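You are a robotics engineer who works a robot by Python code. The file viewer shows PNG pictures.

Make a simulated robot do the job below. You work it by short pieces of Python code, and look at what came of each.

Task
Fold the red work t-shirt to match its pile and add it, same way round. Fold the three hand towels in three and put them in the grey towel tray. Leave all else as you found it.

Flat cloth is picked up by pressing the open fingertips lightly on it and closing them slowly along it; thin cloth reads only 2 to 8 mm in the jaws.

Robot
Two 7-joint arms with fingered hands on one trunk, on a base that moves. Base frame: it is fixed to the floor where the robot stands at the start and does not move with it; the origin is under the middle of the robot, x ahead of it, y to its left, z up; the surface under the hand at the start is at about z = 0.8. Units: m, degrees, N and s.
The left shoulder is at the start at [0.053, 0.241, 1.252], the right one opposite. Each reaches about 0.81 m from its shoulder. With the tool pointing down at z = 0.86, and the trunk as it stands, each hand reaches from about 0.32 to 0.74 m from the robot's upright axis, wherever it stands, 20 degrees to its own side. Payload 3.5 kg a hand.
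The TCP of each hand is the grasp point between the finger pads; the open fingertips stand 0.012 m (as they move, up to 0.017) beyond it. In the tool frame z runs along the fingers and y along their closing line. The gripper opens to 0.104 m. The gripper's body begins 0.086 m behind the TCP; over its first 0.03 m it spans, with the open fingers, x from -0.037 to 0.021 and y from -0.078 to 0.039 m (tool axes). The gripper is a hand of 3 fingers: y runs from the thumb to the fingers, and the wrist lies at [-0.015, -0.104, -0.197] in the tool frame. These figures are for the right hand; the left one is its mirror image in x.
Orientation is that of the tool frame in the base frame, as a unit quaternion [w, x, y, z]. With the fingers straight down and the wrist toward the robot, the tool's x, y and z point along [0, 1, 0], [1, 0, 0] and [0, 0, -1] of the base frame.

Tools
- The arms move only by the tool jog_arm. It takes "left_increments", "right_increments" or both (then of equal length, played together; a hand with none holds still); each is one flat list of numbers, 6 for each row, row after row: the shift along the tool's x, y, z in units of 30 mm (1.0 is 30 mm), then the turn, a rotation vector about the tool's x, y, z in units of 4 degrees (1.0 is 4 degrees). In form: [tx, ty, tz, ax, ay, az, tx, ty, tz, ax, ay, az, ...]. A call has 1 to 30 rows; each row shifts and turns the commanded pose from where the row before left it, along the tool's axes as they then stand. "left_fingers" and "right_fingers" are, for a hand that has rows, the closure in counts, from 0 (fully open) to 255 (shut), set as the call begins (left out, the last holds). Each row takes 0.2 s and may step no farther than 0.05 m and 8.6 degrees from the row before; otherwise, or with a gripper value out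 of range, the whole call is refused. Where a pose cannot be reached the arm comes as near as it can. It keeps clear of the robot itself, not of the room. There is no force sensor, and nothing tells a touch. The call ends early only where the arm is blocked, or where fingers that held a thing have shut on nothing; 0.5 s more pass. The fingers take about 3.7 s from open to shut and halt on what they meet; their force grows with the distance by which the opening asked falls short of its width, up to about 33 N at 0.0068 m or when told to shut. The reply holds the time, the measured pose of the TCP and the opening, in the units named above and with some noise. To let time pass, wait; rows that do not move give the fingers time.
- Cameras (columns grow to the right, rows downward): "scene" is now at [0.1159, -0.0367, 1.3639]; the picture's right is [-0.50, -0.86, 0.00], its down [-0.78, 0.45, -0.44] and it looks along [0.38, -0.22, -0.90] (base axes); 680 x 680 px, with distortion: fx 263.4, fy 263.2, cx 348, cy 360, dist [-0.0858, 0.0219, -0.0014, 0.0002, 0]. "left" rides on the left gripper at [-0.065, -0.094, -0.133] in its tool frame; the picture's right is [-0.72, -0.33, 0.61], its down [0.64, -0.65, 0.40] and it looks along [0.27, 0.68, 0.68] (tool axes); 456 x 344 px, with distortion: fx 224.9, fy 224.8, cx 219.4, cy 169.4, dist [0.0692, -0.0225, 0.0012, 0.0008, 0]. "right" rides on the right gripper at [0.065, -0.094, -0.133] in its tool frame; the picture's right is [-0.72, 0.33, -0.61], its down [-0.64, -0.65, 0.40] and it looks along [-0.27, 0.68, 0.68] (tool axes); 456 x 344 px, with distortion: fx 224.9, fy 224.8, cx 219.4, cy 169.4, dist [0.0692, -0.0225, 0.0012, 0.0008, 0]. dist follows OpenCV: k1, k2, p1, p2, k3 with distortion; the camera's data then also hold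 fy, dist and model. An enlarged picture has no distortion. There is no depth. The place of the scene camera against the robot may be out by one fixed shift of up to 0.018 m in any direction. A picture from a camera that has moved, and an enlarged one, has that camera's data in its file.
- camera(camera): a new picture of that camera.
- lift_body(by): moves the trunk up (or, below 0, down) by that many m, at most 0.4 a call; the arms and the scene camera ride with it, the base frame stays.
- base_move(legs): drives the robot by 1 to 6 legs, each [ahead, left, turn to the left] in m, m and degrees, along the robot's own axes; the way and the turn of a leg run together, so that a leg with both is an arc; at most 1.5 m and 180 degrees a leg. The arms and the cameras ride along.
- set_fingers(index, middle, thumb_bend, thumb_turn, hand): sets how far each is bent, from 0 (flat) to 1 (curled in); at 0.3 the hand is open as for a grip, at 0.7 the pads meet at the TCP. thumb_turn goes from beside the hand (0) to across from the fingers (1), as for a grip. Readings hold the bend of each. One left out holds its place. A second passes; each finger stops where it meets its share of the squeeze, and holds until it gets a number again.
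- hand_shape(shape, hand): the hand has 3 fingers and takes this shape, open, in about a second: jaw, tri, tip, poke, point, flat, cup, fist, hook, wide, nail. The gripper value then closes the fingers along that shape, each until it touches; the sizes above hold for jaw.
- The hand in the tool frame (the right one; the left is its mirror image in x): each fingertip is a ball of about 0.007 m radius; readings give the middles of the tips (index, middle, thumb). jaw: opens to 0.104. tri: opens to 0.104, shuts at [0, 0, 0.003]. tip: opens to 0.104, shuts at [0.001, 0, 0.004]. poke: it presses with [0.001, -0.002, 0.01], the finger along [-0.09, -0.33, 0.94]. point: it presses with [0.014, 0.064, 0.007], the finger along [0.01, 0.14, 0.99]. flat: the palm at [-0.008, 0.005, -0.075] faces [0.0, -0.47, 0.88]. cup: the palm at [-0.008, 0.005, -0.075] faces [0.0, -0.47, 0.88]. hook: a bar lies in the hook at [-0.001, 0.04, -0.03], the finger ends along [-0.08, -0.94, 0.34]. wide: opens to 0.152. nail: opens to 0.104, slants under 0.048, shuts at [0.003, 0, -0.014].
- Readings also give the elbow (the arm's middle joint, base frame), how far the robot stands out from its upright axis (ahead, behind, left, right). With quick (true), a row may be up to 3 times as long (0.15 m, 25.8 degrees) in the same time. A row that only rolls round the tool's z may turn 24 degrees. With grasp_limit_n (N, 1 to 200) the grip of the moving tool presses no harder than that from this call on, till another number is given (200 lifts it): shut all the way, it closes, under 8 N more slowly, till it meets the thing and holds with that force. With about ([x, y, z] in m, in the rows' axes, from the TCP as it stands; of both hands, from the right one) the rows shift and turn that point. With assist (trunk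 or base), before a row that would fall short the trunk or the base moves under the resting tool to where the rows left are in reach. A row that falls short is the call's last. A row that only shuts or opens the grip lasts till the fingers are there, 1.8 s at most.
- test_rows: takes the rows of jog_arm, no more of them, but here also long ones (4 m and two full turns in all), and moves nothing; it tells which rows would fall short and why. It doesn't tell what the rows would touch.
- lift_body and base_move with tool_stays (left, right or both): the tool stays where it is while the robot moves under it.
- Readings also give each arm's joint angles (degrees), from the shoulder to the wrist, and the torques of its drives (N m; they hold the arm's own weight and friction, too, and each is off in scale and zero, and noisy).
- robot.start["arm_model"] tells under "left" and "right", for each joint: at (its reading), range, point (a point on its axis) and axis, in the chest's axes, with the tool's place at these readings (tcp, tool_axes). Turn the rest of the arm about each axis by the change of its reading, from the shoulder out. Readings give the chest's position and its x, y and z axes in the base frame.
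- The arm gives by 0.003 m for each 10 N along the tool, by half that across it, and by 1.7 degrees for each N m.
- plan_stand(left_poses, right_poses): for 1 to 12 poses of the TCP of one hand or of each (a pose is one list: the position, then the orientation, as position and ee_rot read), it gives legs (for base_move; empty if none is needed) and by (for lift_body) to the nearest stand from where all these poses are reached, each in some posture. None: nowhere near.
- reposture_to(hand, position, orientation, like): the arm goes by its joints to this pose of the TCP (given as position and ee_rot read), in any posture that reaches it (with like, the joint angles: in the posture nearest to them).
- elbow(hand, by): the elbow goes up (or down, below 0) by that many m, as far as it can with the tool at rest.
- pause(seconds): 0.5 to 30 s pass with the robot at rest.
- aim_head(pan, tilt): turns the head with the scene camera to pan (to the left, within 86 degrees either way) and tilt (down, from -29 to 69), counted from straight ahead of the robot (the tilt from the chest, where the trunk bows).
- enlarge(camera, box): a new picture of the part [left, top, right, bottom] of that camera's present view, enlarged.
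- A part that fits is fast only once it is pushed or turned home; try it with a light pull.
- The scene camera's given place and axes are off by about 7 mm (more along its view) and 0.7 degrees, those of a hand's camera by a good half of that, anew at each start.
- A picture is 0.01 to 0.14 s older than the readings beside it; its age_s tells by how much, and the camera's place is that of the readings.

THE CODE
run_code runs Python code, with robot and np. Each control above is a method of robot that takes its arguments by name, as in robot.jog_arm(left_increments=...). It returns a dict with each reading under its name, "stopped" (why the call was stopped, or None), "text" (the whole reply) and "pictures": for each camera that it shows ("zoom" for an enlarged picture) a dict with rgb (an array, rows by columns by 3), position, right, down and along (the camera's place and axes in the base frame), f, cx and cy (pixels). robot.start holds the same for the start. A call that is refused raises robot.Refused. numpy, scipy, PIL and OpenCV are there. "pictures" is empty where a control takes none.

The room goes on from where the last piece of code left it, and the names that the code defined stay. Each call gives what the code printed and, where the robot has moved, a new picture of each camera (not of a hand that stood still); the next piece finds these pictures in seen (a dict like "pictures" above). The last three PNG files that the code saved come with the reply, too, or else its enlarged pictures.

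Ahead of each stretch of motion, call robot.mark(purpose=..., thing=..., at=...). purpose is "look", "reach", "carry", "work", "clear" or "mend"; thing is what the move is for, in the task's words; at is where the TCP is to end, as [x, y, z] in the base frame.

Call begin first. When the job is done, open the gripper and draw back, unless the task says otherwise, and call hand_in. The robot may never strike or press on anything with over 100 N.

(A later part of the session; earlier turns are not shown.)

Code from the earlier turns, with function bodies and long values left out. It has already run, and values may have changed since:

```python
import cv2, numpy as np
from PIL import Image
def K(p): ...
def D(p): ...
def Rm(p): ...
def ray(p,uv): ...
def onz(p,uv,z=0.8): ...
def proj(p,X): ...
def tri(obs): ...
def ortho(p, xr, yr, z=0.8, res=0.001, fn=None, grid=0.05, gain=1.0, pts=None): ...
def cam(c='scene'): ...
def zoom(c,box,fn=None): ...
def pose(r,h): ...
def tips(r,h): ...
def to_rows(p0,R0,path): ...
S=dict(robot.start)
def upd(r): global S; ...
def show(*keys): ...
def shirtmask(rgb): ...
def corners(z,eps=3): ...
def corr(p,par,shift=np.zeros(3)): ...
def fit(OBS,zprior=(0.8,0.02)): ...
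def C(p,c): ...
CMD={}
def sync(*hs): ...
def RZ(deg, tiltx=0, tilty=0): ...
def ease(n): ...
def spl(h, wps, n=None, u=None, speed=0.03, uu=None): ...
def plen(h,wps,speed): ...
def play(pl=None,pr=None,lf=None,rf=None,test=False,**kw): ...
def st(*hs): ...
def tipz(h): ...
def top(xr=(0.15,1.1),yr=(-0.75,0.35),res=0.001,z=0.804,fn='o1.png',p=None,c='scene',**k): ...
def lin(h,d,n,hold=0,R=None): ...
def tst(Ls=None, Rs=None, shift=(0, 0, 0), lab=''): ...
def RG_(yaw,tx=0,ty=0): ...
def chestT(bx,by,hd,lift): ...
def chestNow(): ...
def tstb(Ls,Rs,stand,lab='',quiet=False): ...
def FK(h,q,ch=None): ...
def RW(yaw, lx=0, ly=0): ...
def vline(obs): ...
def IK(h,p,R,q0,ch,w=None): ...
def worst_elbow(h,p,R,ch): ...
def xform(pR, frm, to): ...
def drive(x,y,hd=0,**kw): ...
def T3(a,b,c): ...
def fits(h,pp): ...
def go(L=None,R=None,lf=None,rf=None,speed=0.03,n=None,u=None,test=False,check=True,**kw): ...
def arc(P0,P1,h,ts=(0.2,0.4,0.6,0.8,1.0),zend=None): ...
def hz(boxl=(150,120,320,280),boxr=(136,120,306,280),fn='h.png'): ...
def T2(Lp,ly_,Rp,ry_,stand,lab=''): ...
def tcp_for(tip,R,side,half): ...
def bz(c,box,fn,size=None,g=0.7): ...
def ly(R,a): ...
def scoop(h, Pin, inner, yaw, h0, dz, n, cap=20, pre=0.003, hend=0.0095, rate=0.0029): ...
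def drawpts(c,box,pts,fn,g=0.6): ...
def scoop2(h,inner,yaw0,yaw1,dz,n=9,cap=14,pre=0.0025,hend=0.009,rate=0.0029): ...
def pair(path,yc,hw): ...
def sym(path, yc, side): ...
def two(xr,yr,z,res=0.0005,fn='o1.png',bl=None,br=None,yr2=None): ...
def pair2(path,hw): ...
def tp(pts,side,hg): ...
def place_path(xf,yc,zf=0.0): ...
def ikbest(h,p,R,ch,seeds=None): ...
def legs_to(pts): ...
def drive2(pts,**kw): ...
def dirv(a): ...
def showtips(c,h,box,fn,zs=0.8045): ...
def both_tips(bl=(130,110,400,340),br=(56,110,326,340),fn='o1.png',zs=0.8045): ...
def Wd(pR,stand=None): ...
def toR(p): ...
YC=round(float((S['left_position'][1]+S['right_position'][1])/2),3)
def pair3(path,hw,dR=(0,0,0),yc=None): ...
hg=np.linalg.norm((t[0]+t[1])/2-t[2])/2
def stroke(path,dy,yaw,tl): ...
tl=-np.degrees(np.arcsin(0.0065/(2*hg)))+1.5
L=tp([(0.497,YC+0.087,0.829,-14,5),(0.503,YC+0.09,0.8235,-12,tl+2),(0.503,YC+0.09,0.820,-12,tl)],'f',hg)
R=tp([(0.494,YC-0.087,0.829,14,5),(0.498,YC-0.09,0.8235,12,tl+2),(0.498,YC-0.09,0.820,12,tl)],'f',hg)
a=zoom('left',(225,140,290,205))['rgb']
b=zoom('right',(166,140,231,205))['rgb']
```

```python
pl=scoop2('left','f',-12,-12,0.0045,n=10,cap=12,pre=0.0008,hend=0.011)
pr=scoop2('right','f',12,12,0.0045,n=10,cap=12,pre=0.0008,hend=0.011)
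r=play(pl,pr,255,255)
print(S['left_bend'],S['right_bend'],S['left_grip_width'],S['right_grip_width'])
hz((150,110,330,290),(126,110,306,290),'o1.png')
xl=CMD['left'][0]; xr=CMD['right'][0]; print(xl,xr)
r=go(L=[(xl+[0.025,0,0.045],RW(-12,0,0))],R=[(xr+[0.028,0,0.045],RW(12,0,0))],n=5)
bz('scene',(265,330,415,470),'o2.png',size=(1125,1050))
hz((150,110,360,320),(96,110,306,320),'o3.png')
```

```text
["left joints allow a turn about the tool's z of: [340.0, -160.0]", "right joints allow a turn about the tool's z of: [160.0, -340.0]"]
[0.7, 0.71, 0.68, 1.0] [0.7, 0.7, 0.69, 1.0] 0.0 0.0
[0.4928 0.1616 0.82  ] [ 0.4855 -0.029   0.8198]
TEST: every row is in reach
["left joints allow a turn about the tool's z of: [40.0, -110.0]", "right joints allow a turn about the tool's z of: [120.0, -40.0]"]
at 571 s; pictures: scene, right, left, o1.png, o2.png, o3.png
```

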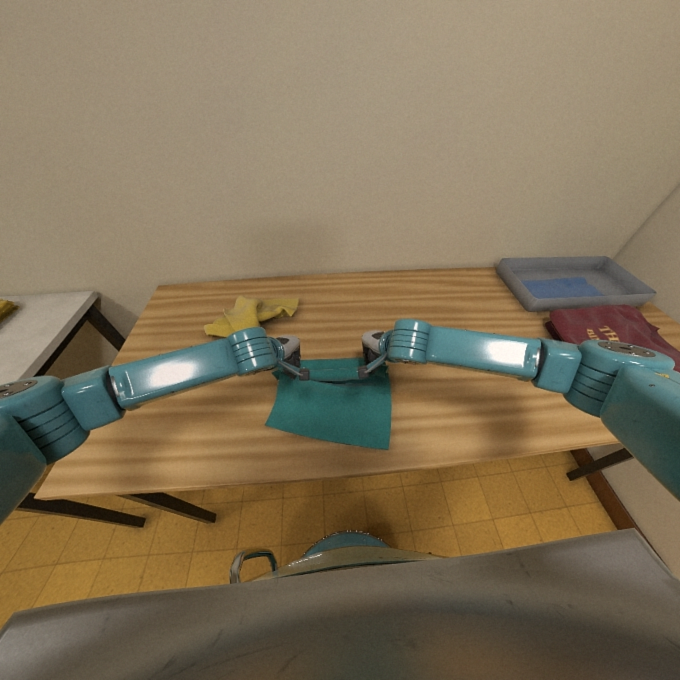

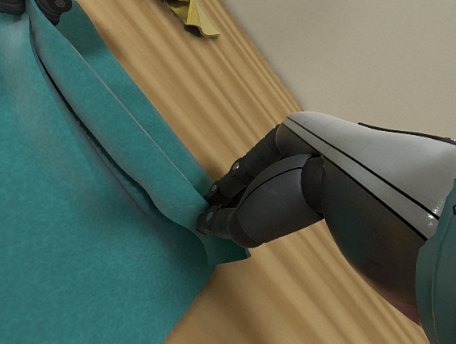

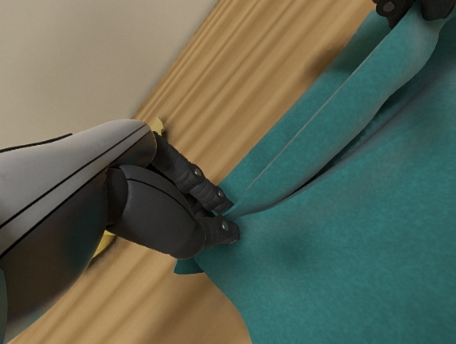

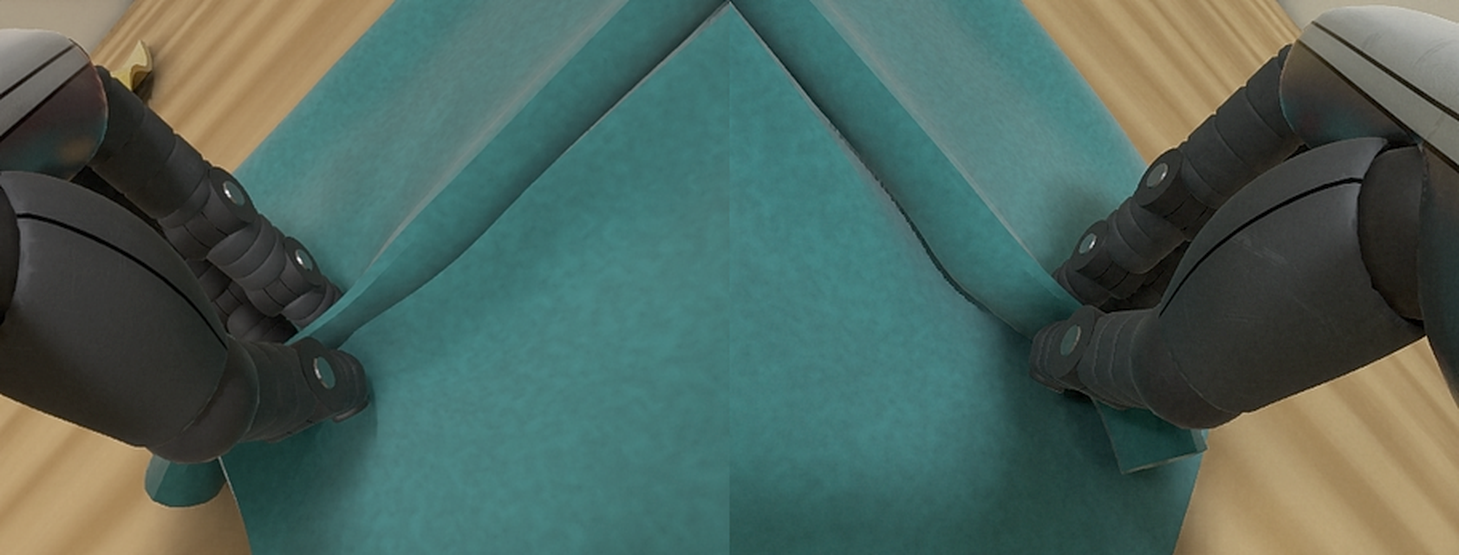

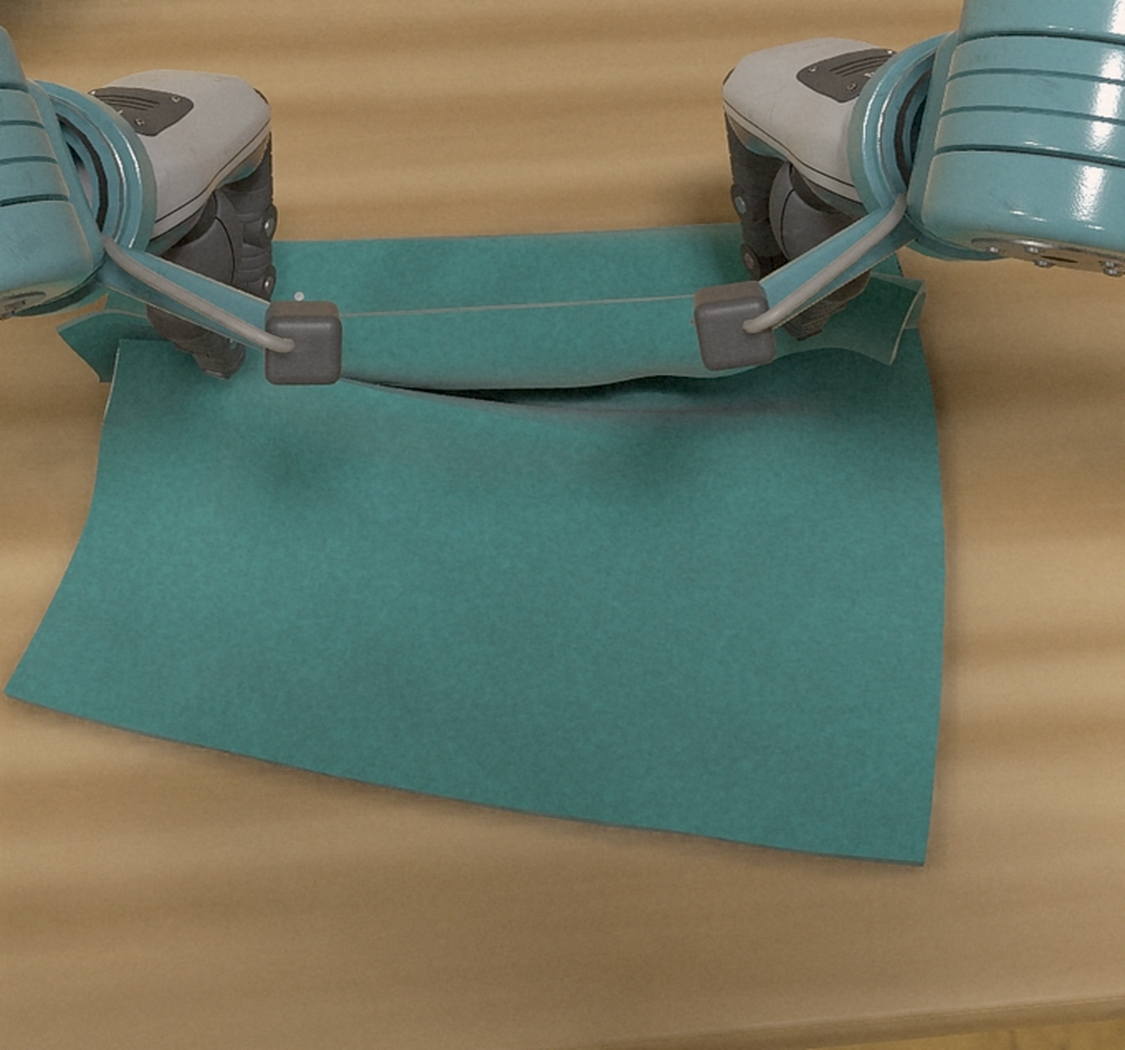

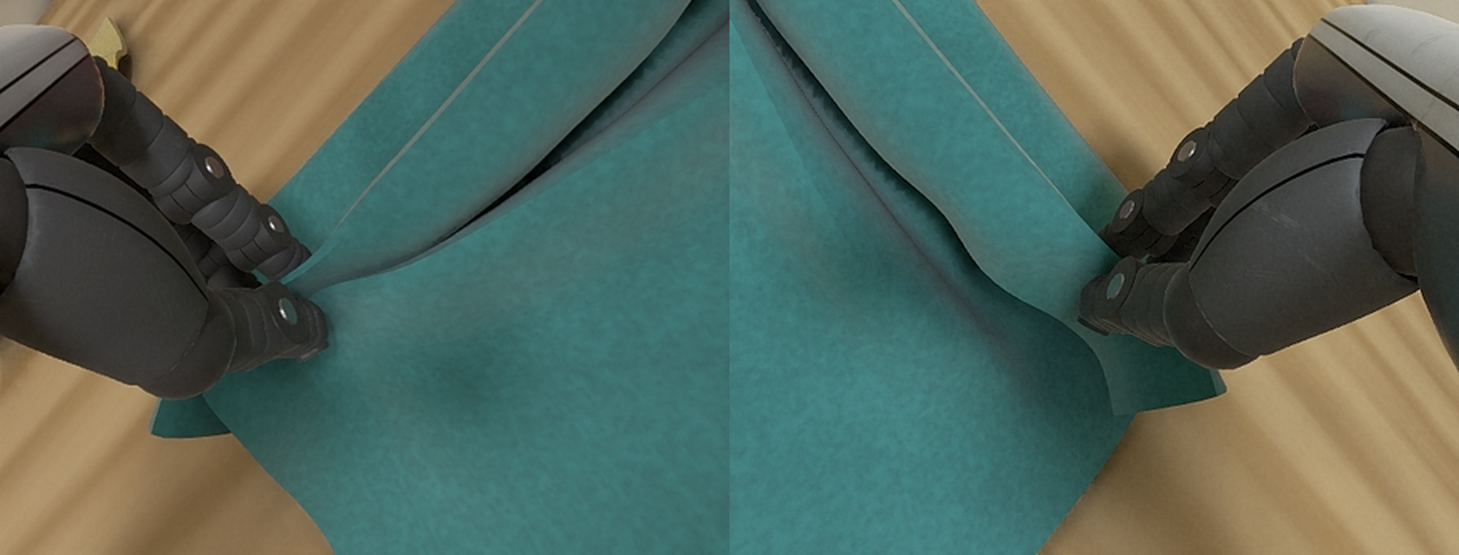

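```python
robot.mark(purpose='mend',thing='green hand towel, free the bottom layer from the left hand',at=list(np.round(CMD['left'][0],3)))
r=play(lin('left',[-0.008,0.002,0],5,1),None,175,None)
st('left')
bz('scene',(255,330,405,470),'o2.png',size=(1125,1050))
hz((150,110,360,320),(0,0,306,306),'o3.png')
```

```text
["left joints allow a turn about the tool's z of: [40.0, -120.0]"]
left pos [0.5108 0.1637 0.8646] err mm [ 1.   0.1 -0.4] rot err [-0.1 -0.2  0.3] w 0.0337 bend [0.58, 0.57, 0.57, 1.0]
   tips [[0.5324, 0.1528, 0.8603], [0.5363, 0.1692, 0.8611], [0.4862, 0.1687, 0.8608]]
   q [64.6, 31.5, -85.9, 96.4, 27.5, -60.9, 66.0] tau [8.69, 0.08, 5.23, 2.57, -0.3, 0.23, 0.12]
at 572 s; pictures: scene, left, o2.png, o3.png
```

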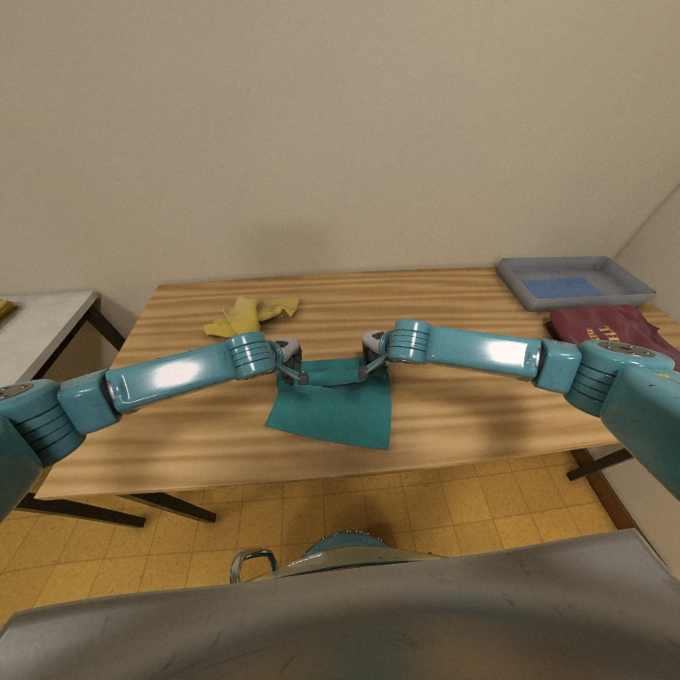

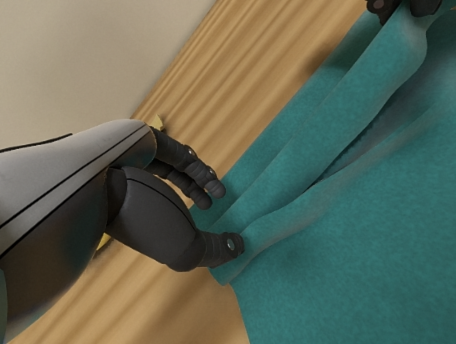

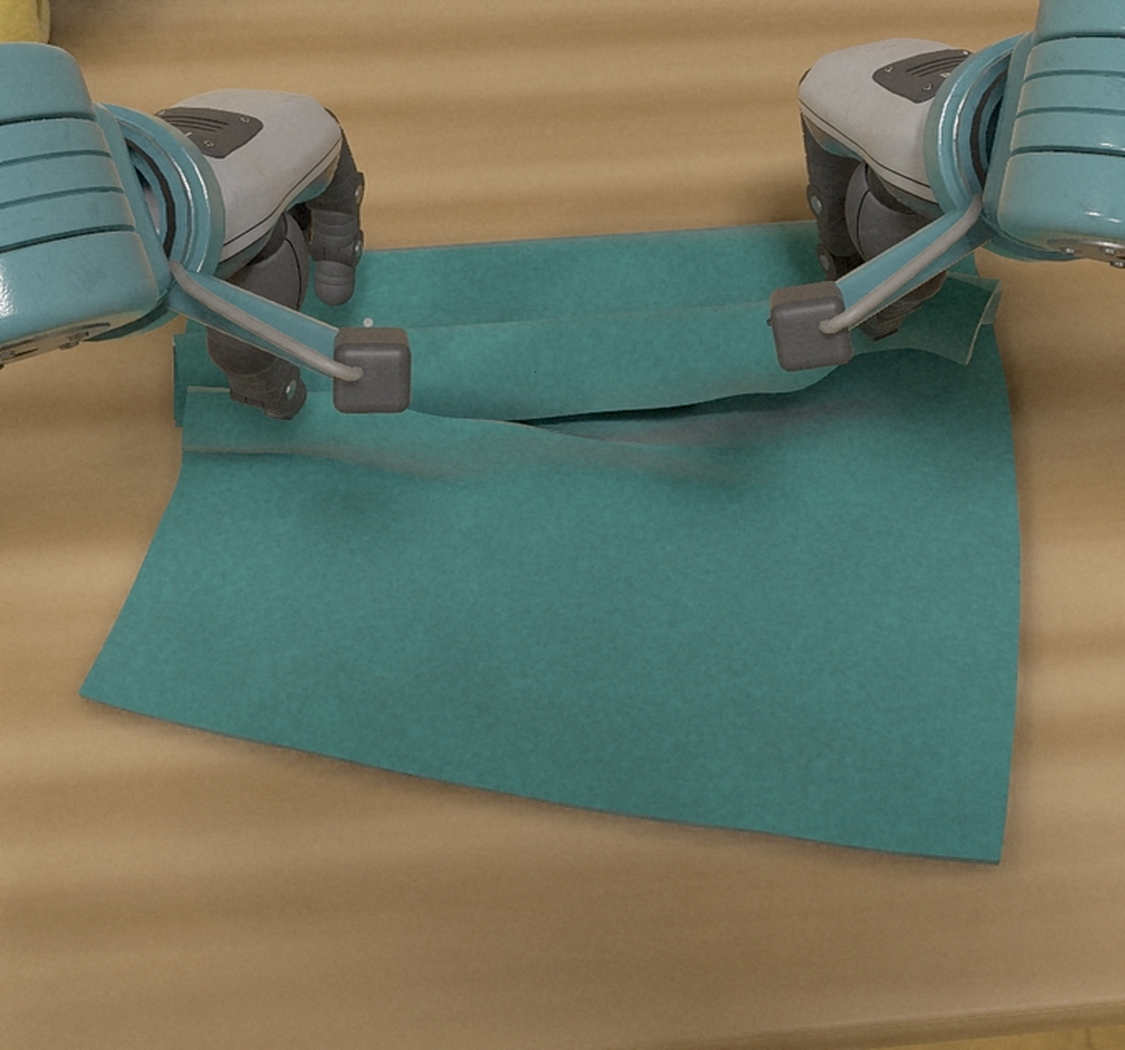

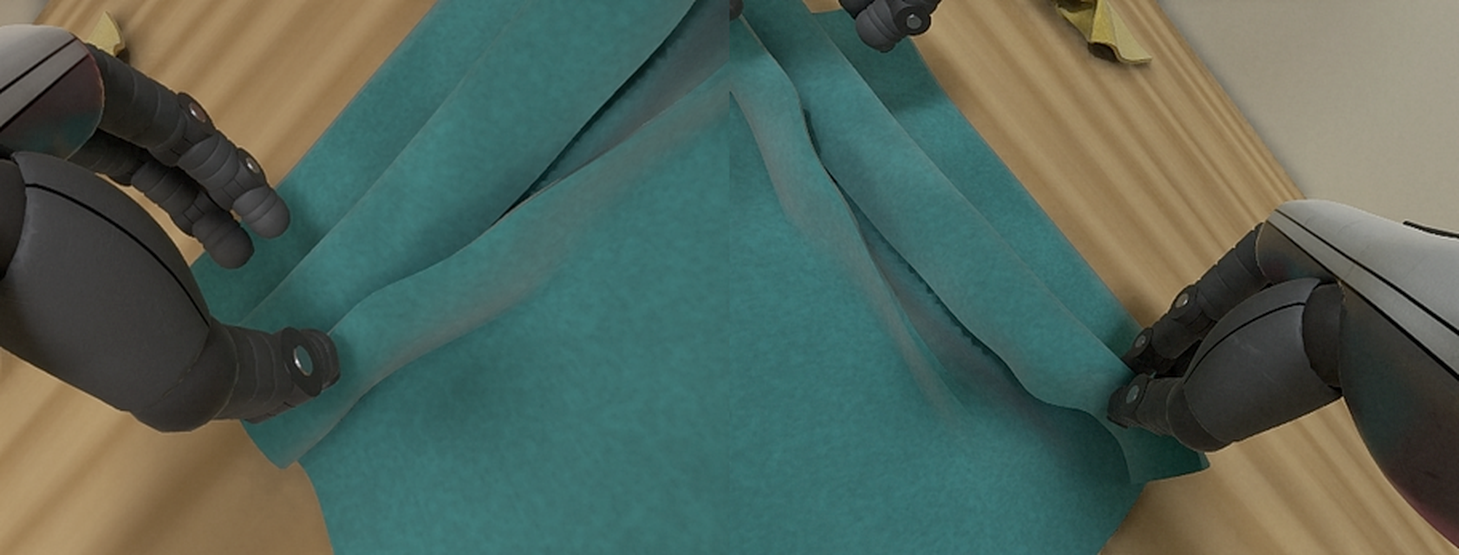

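```python
zl=C(zoom('left',(170,130,330,290)),'left'); zs=C(zoom('scene',(265,345,345,405)),'scene')
Image.fromarray(np.clip((zl['rgb']/255.)**0.8*255,0,255).astype(np.uint8)).resize((zl['rgb'].shape[1]*2,zl['rgb'].shape[0]*2),Image.LANCZOS).save('o1.png')
Image.fromarray(np.clip((zs['rgb']/255.)**0.7*255,0,255).astype(np.uint8)).resize((zs['rgb'].shape[1]*2,zs['rgb'].shape[0]*2),Image.LANCZOS).save('o2.png')
print(zl['rgb'].shape,zs['rgb'].shape,zl['position'],zs['position'])
```

```text
(347, 456, 3) (680, 680, 3) [0.4016 0.1189 0.9955] [0.126  0.0717 1.3862]
at 572 s; pictures: o1.png, o2.png
```

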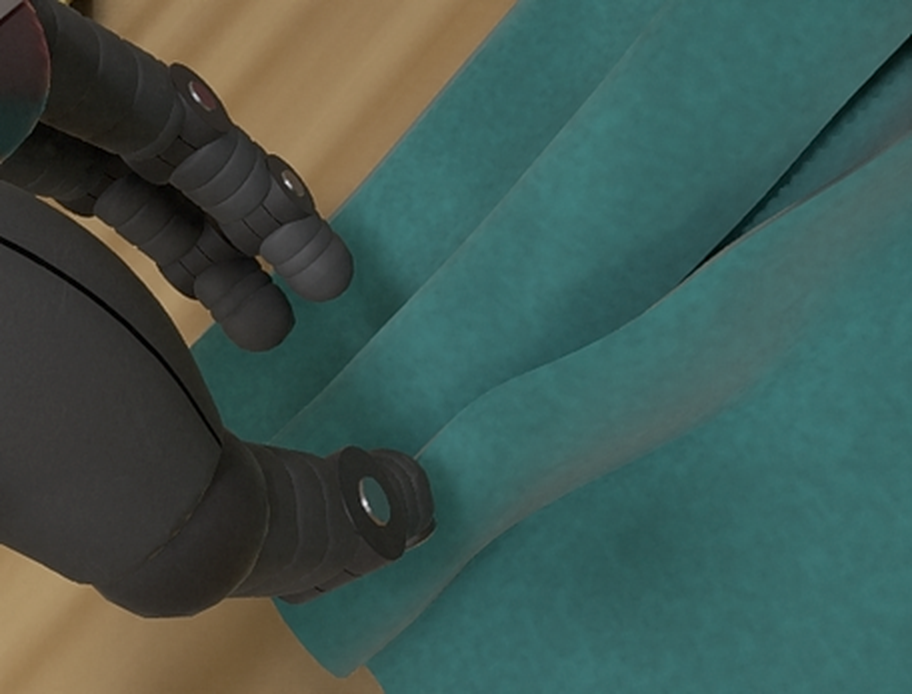

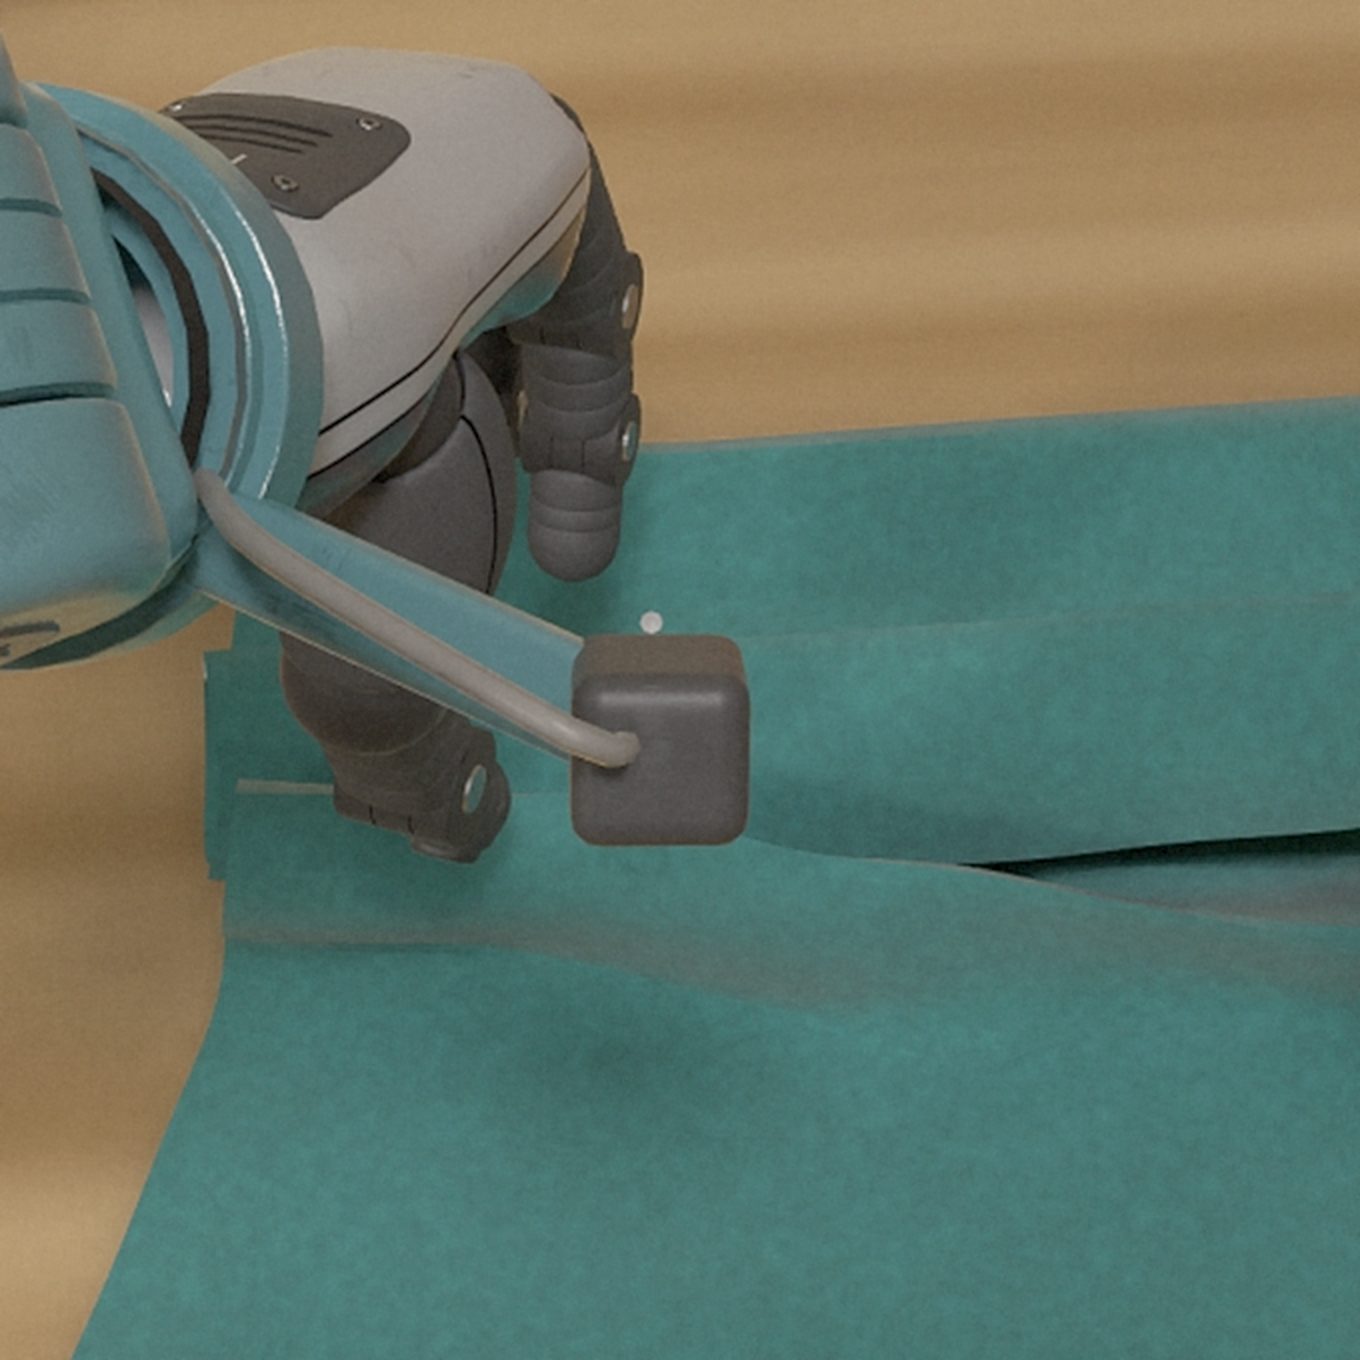

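```python
robot.mark(purpose='mend',thing='green hand towel, lift the flap clear of the bottom layer',at=[0.585,-0.03,0.915])
r=go(L=[((0.515,0.168,0.895),RW(-12,0,0)),((0.56,0.178,0.935),RW(-12,0,0))],R=[((0.535,-0.03,0.888),RW(12,0,0)),((0.585,-0.03,0.915),RW(10,0,0))],n=8)
bz('scene',(255,310,405,460),'o1.png')
a=cam('left')['rgb']; b=cam('right')['rgb']
Image.fromarray(np.clip((np.hstack([a,b])/255.)**0.7*255,0,255).astype(np.uint8)).resize((1824,688),Image.LANCZOS).save('o2.png')
```

```text
TEST: every row is in reach
["left joints allow a turn about the tool's z of: [90.0, -110.0]", "right joints allow a turn about the tool's z of: [90.0, -80.0]"]
at 575 s; pictures: scene, right, left, o1.png, o2.png
```

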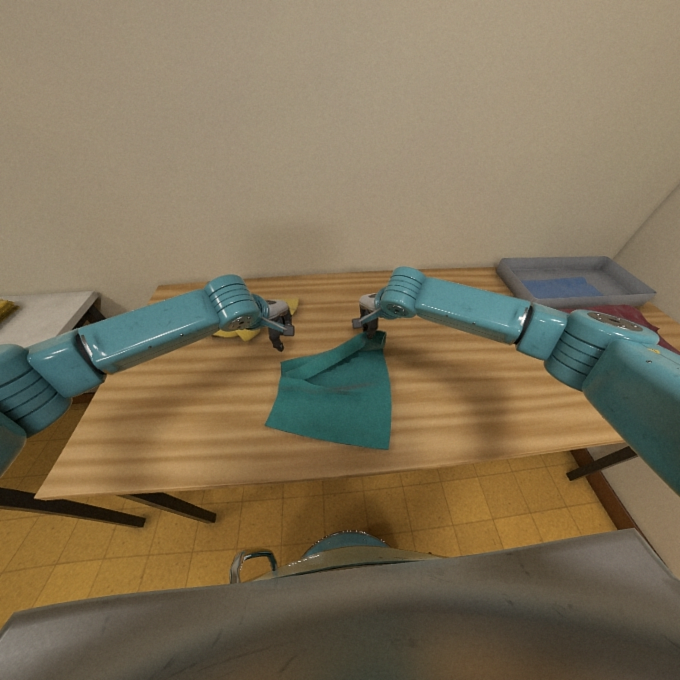

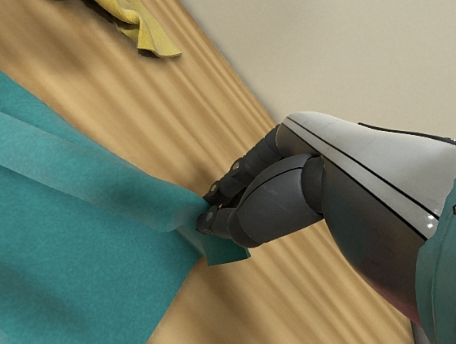

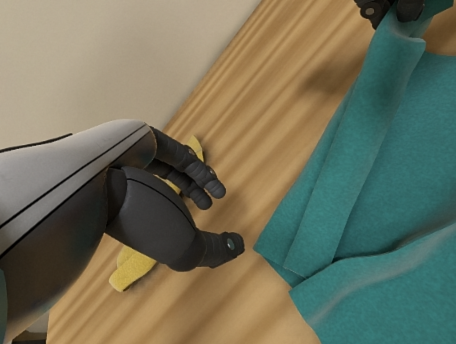

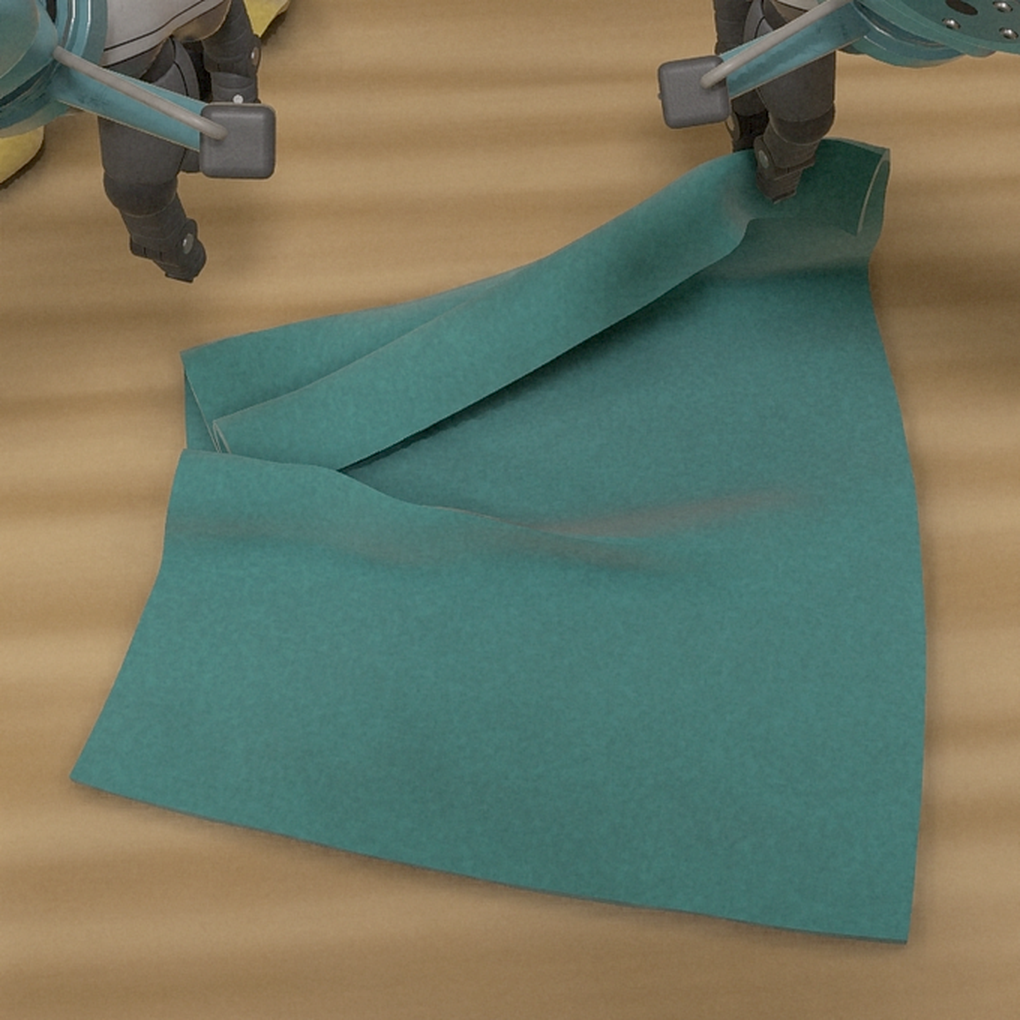

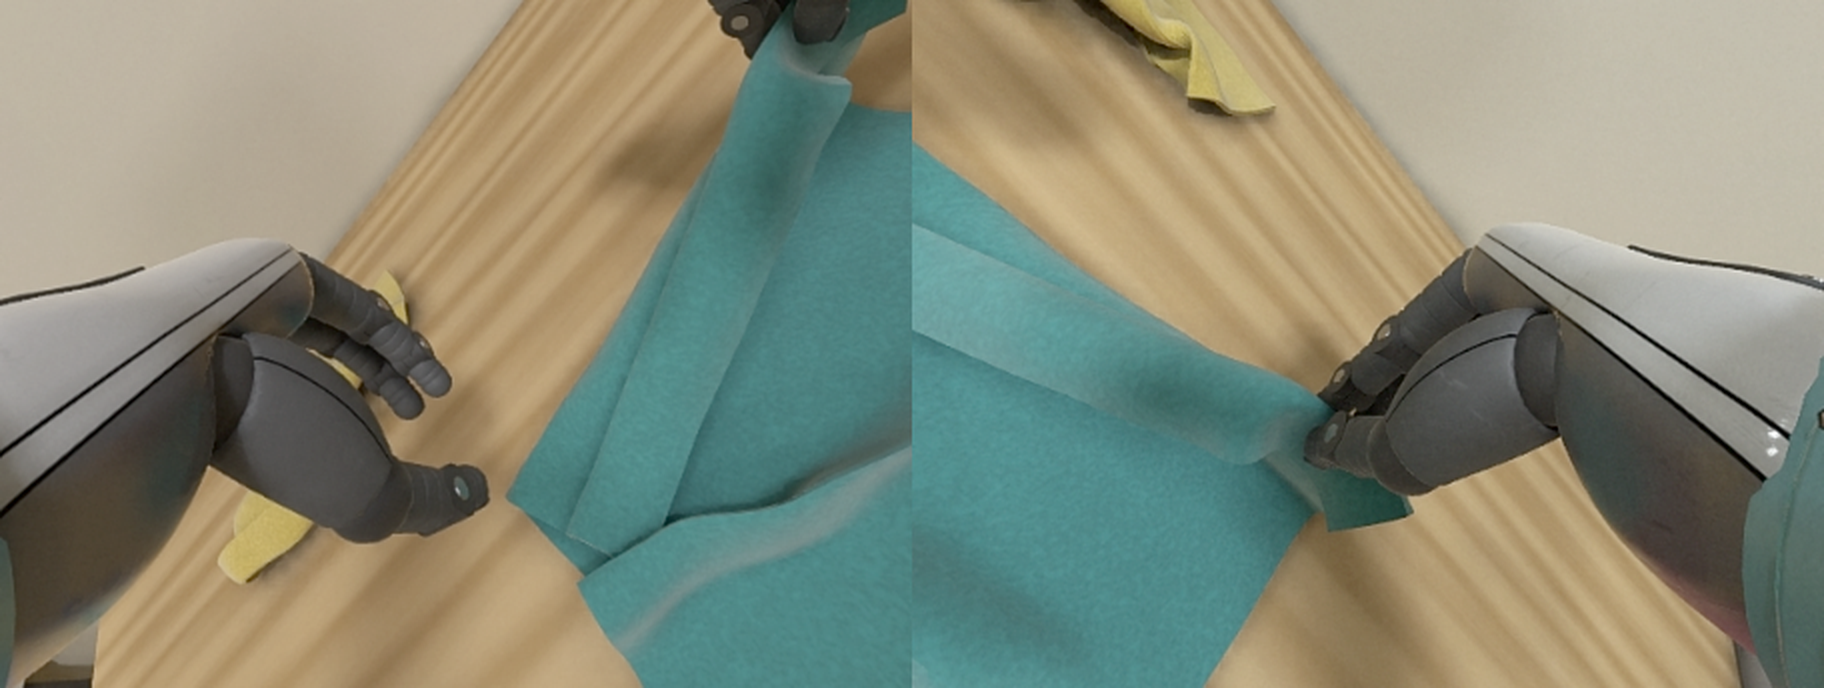

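```python
z=zoom('scene',(250,340,410,470)); top((0.30,0.62),(-0.12,0.30),0.0004,0.8045,'o1.png',z,'scene')
```

```text
at 575 s; pictures: o1.png
```

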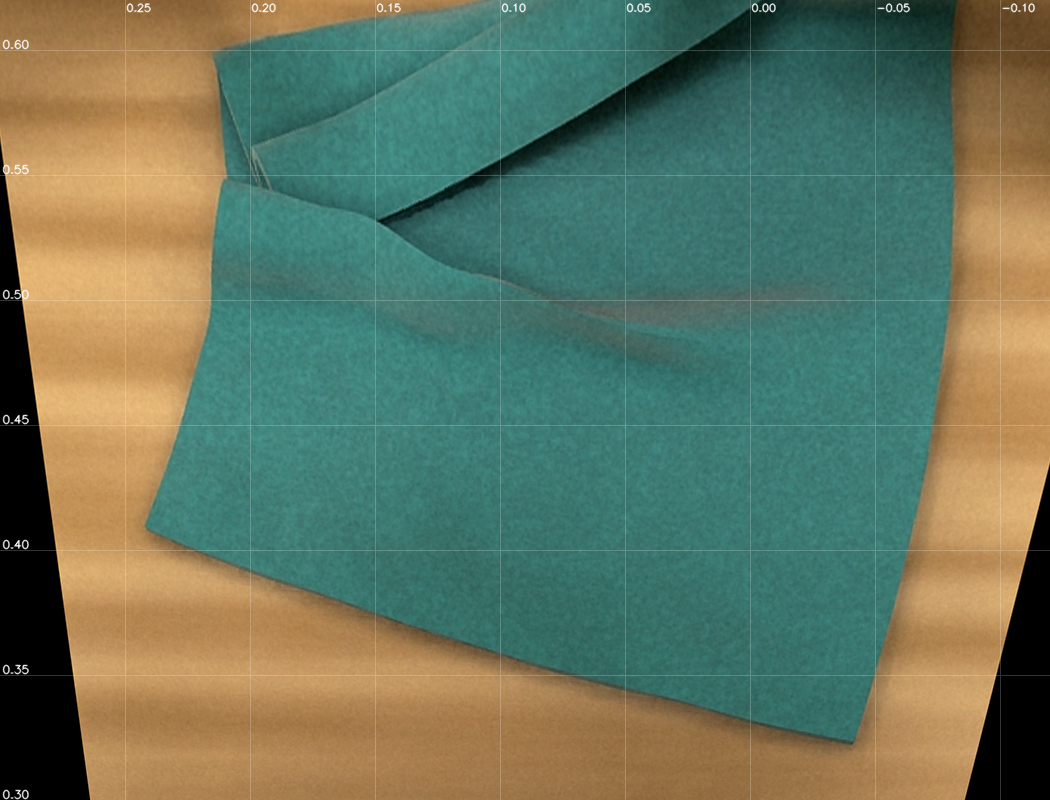

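```python
robot.mark(purpose='mend',thing='green hand towel, take it again by its near corners',at=[0.435,0.203,0.813])
r=play(None,lin('right',[0.012,0,0.0],4,0),None,148)
span=0.0585
yl,yr_=-30,-6
gl=np.array([0.4085,0.2185,0])+dirv(yl)*span/2; gr=np.array([0.3367,-0.022,0])+dirv(yr_)*span/2
L=[((0.49,0.195,0.91),RG_(-22)),(gl+[0,0,0.85],RG_(yl))]
R=[((0.50,-0.03,0.93),RG_(4)),(gr+[0,0,0.85],RG_(yr_))]
r=go(L=L,R=R,lf=148,rf=148,speed=0.028)
st(); both_tips()
```

```text
["right joints allow a turn about the tool's z of: [80.0, -70.0]"]
TEST: every row is in reach
["left joints allow a turn about the tool's z of: [30.0, -140.0]", "right joints allow a turn about the tool's z of: [30.0, -90.0]"]
left pos [0.4349 0.2047 0.8493] err mm [ 1.1  0.8 -0.7] rot err [-0.1  0.1 -0. ] w 0.0418 bend [0.53, 0.53, 0.55, 1.0]
   tips [[0.4564, 0.1853, 0.8459], [0.4664, 0.1996, 0.8464], [0.4103, 0.2195, 0.846]]
   q [60.8, 47.3, -89.3, 111.5, 27.5, -48.5, 53.2] tau [7.22, 0.55, 5.14, 2.22, -0.04, 0.39, 0.09]
right pos [ 0.3663 -0.0246  0.8501] err mm [0.5 0.5 0.1] rot err [-0.   0.  -0.3] w 0.0446 bend [0.53, 0.53, 0.53, 1.0]
   tips [[0.3967, -0.0215, 0.847], [0.3939, -0.0394, 0.8475], [0.3367, -0.0217, 0.8459]]
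   q [54.1, 31.8, -92.5, 121.7, 9.2, -93.0, 96.4] tau [7.06, 0.18, 4.96, 3.41, -0.37, 0.06, -0.06]
at 578 s; pictures: scene, right, left, o1.png
```

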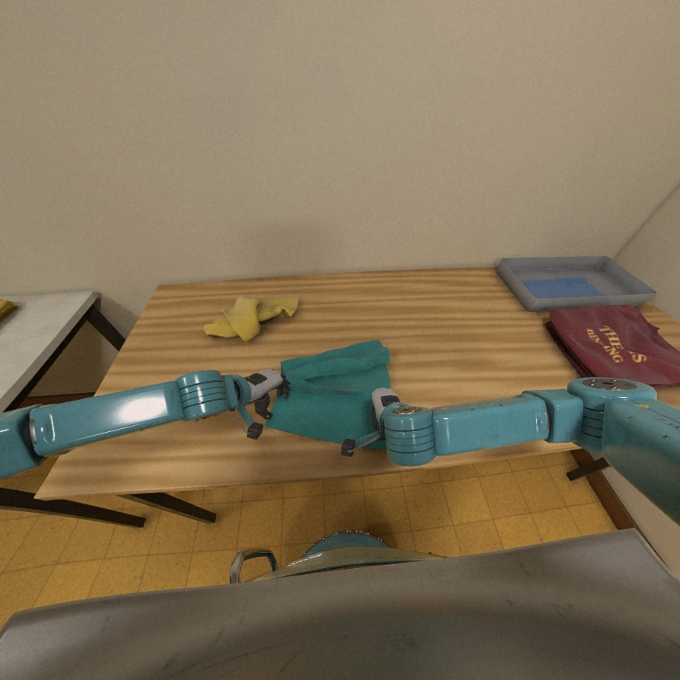

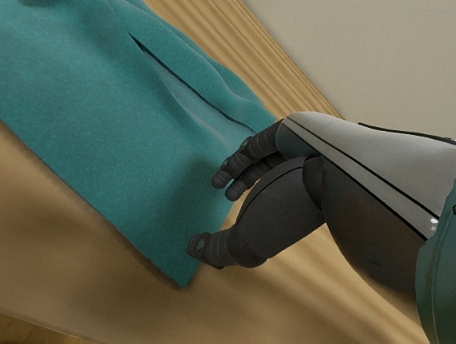

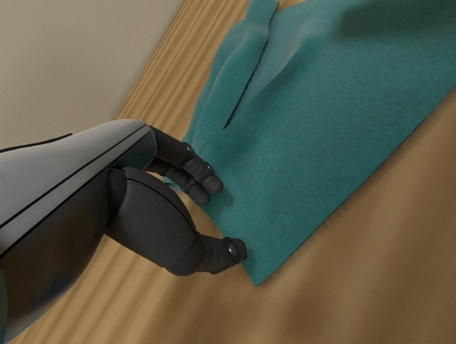

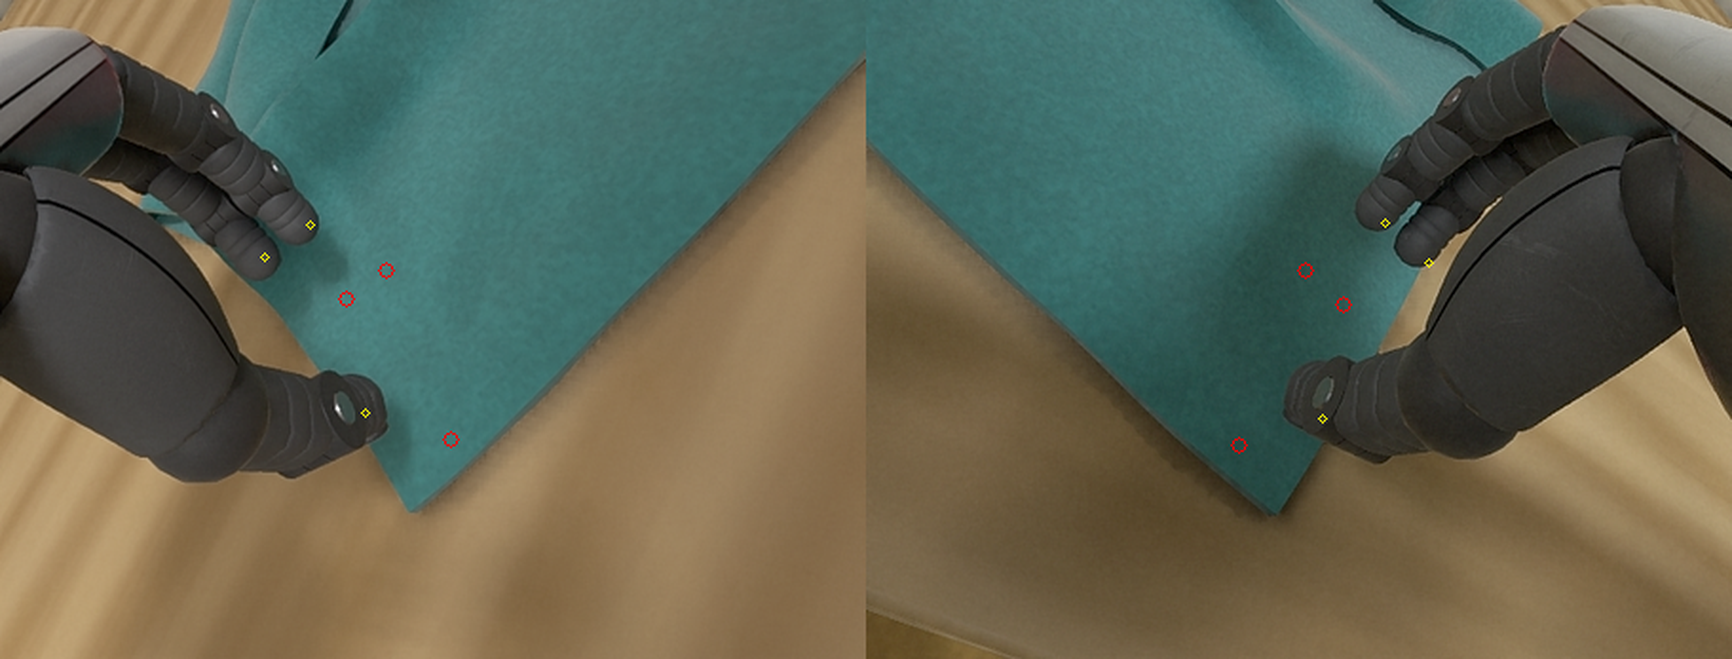

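```python
r=go(L=[(gl+[0,0,0.8128],RG_(yl))],R=[(gr+[0,0,0.8128],RG_(yr_))],n=5)
r=play(lin('left',dirv(yl)*0.015,8,2),lin('right',dirv(yr_)*0.015,8,2),255,255)
print(S['left_bend'],S['right_bend'])
robot.mark(purpose='mend',thing='green hand towel, lift it to hang open',at=[0.44,0.19,0.87])
r=play(lin('left',[0.0,-0.002,0.055],4),lin('right',[0.012,-0.002,0.055],4))
st()
hz((150,120,340,330),(116,120,306,330),'o2.png')
```

```text
TEST: every row is in reach
["left joints allow a turn about the tool's z of: [30.0, -150.0]", "right joints allow a turn about the tool's z of: [40.0, -90.0]"]
["left joints allow a turn about the tool's z of: [30.0, -160.0]", "right joints allow a turn about the tool's z of: [90.0, -90.0]"]
[0.7, 0.7, 0.7, 1.0] [0.7, 0.71, 0.69, 1.0]
["left joints allow a turn about the tool's z of: [30.0, -140.0]", "right joints allow a turn about the tool's z of: [80.0, -80.0]"]
left pos [0.4484 0.1949 0.868 ] err mm [1.6 0.5 0.2] rot err [-0.1  0.1 -0. ] w 0.0 bend [0.69, 0.71, 0.7, 1.0]
   tips [[0.4485, 0.1882, 0.8633], [0.4566, 0.2032, 0.8638], [0.4398, 0.2002, 0.8636]]
   q [63.8, 45.5, -88.7, 110.9, 31.3, -50.4, 51.8] tau [7.89, 1.03, 5.12, 2.39, -0.08, 0.34, 0.08]
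right pos [ 0.393  -0.0285  0.8687] err mm [0.3 0.1 0.9] rot err [-0.   0.  -0.3] w 0.0 bend [0.7, 0.7, 0.69, 1.0]
   tips [[0.3978, -0.023, 0.8654], [0.3952, -0.0408, 0.8628], [0.3804, -0.0294, 0.8644]]
   q [56.8, 32.4, -89.0, 120.3, 13.6, -91.5, 93.0] tau [7.8, 0.09, 5.18, 2.94, -0.41, -0.03, -0.01]
at 584 s; pictures: scene, right, left, o2.png
```

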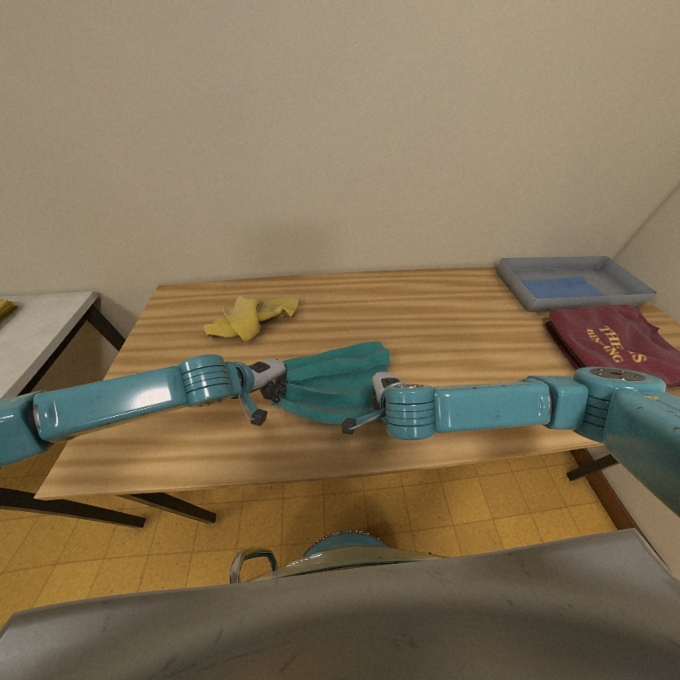

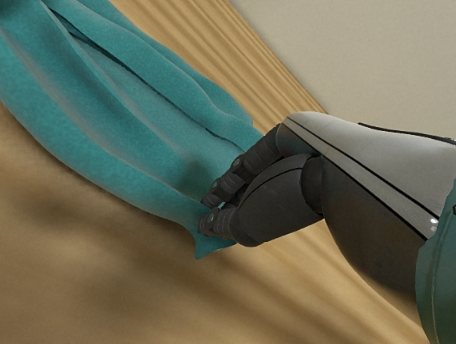

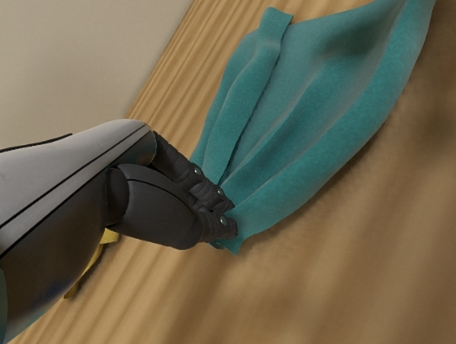

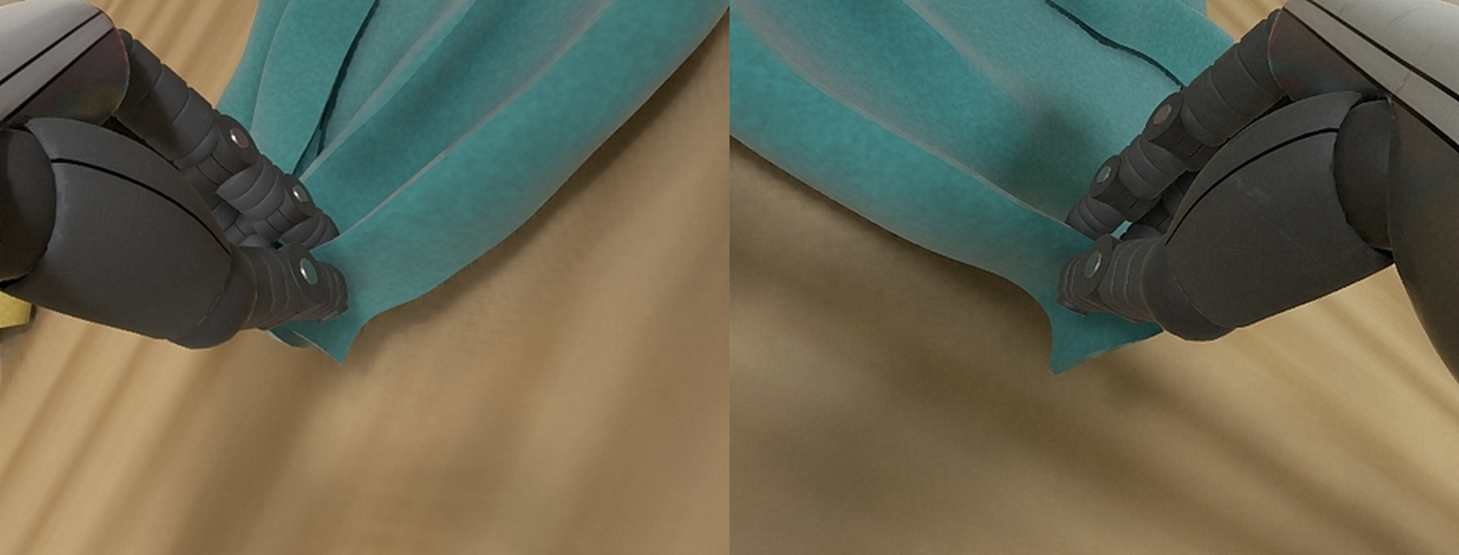

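```python
YC=0.068
L,R=pair3([(0.44,1.0,14,0),(0.40,1.15,18,-4),(0.355,1.265,20,-6)],0.119)
robot.mark(purpose='mend',thing='green hand towel, lift it to hang open',at=[0.355,YC,1.265])
r=go(L=L,R=R,speed=0.03)
bz('scene',None,'o1.png')
a=cam('left')['rgb']; b=cam('right')['rgb']
Image.fromarray(np.clip((np.hstack([a,b])/255.)**0.7*255,0,255).astype(np.uint8)).resize((1824,688),Image.LANCZOS).save('o2.png')
```

```text
TEST: every row is in reach
["left joints allow a turn about the tool's z of: [210.0, -150.0]", "right joints allow a turn about the tool's z of: [150.0, -210.0]"]
at 588 s; pictures: scene, right, left, o1.png, o2.png
```

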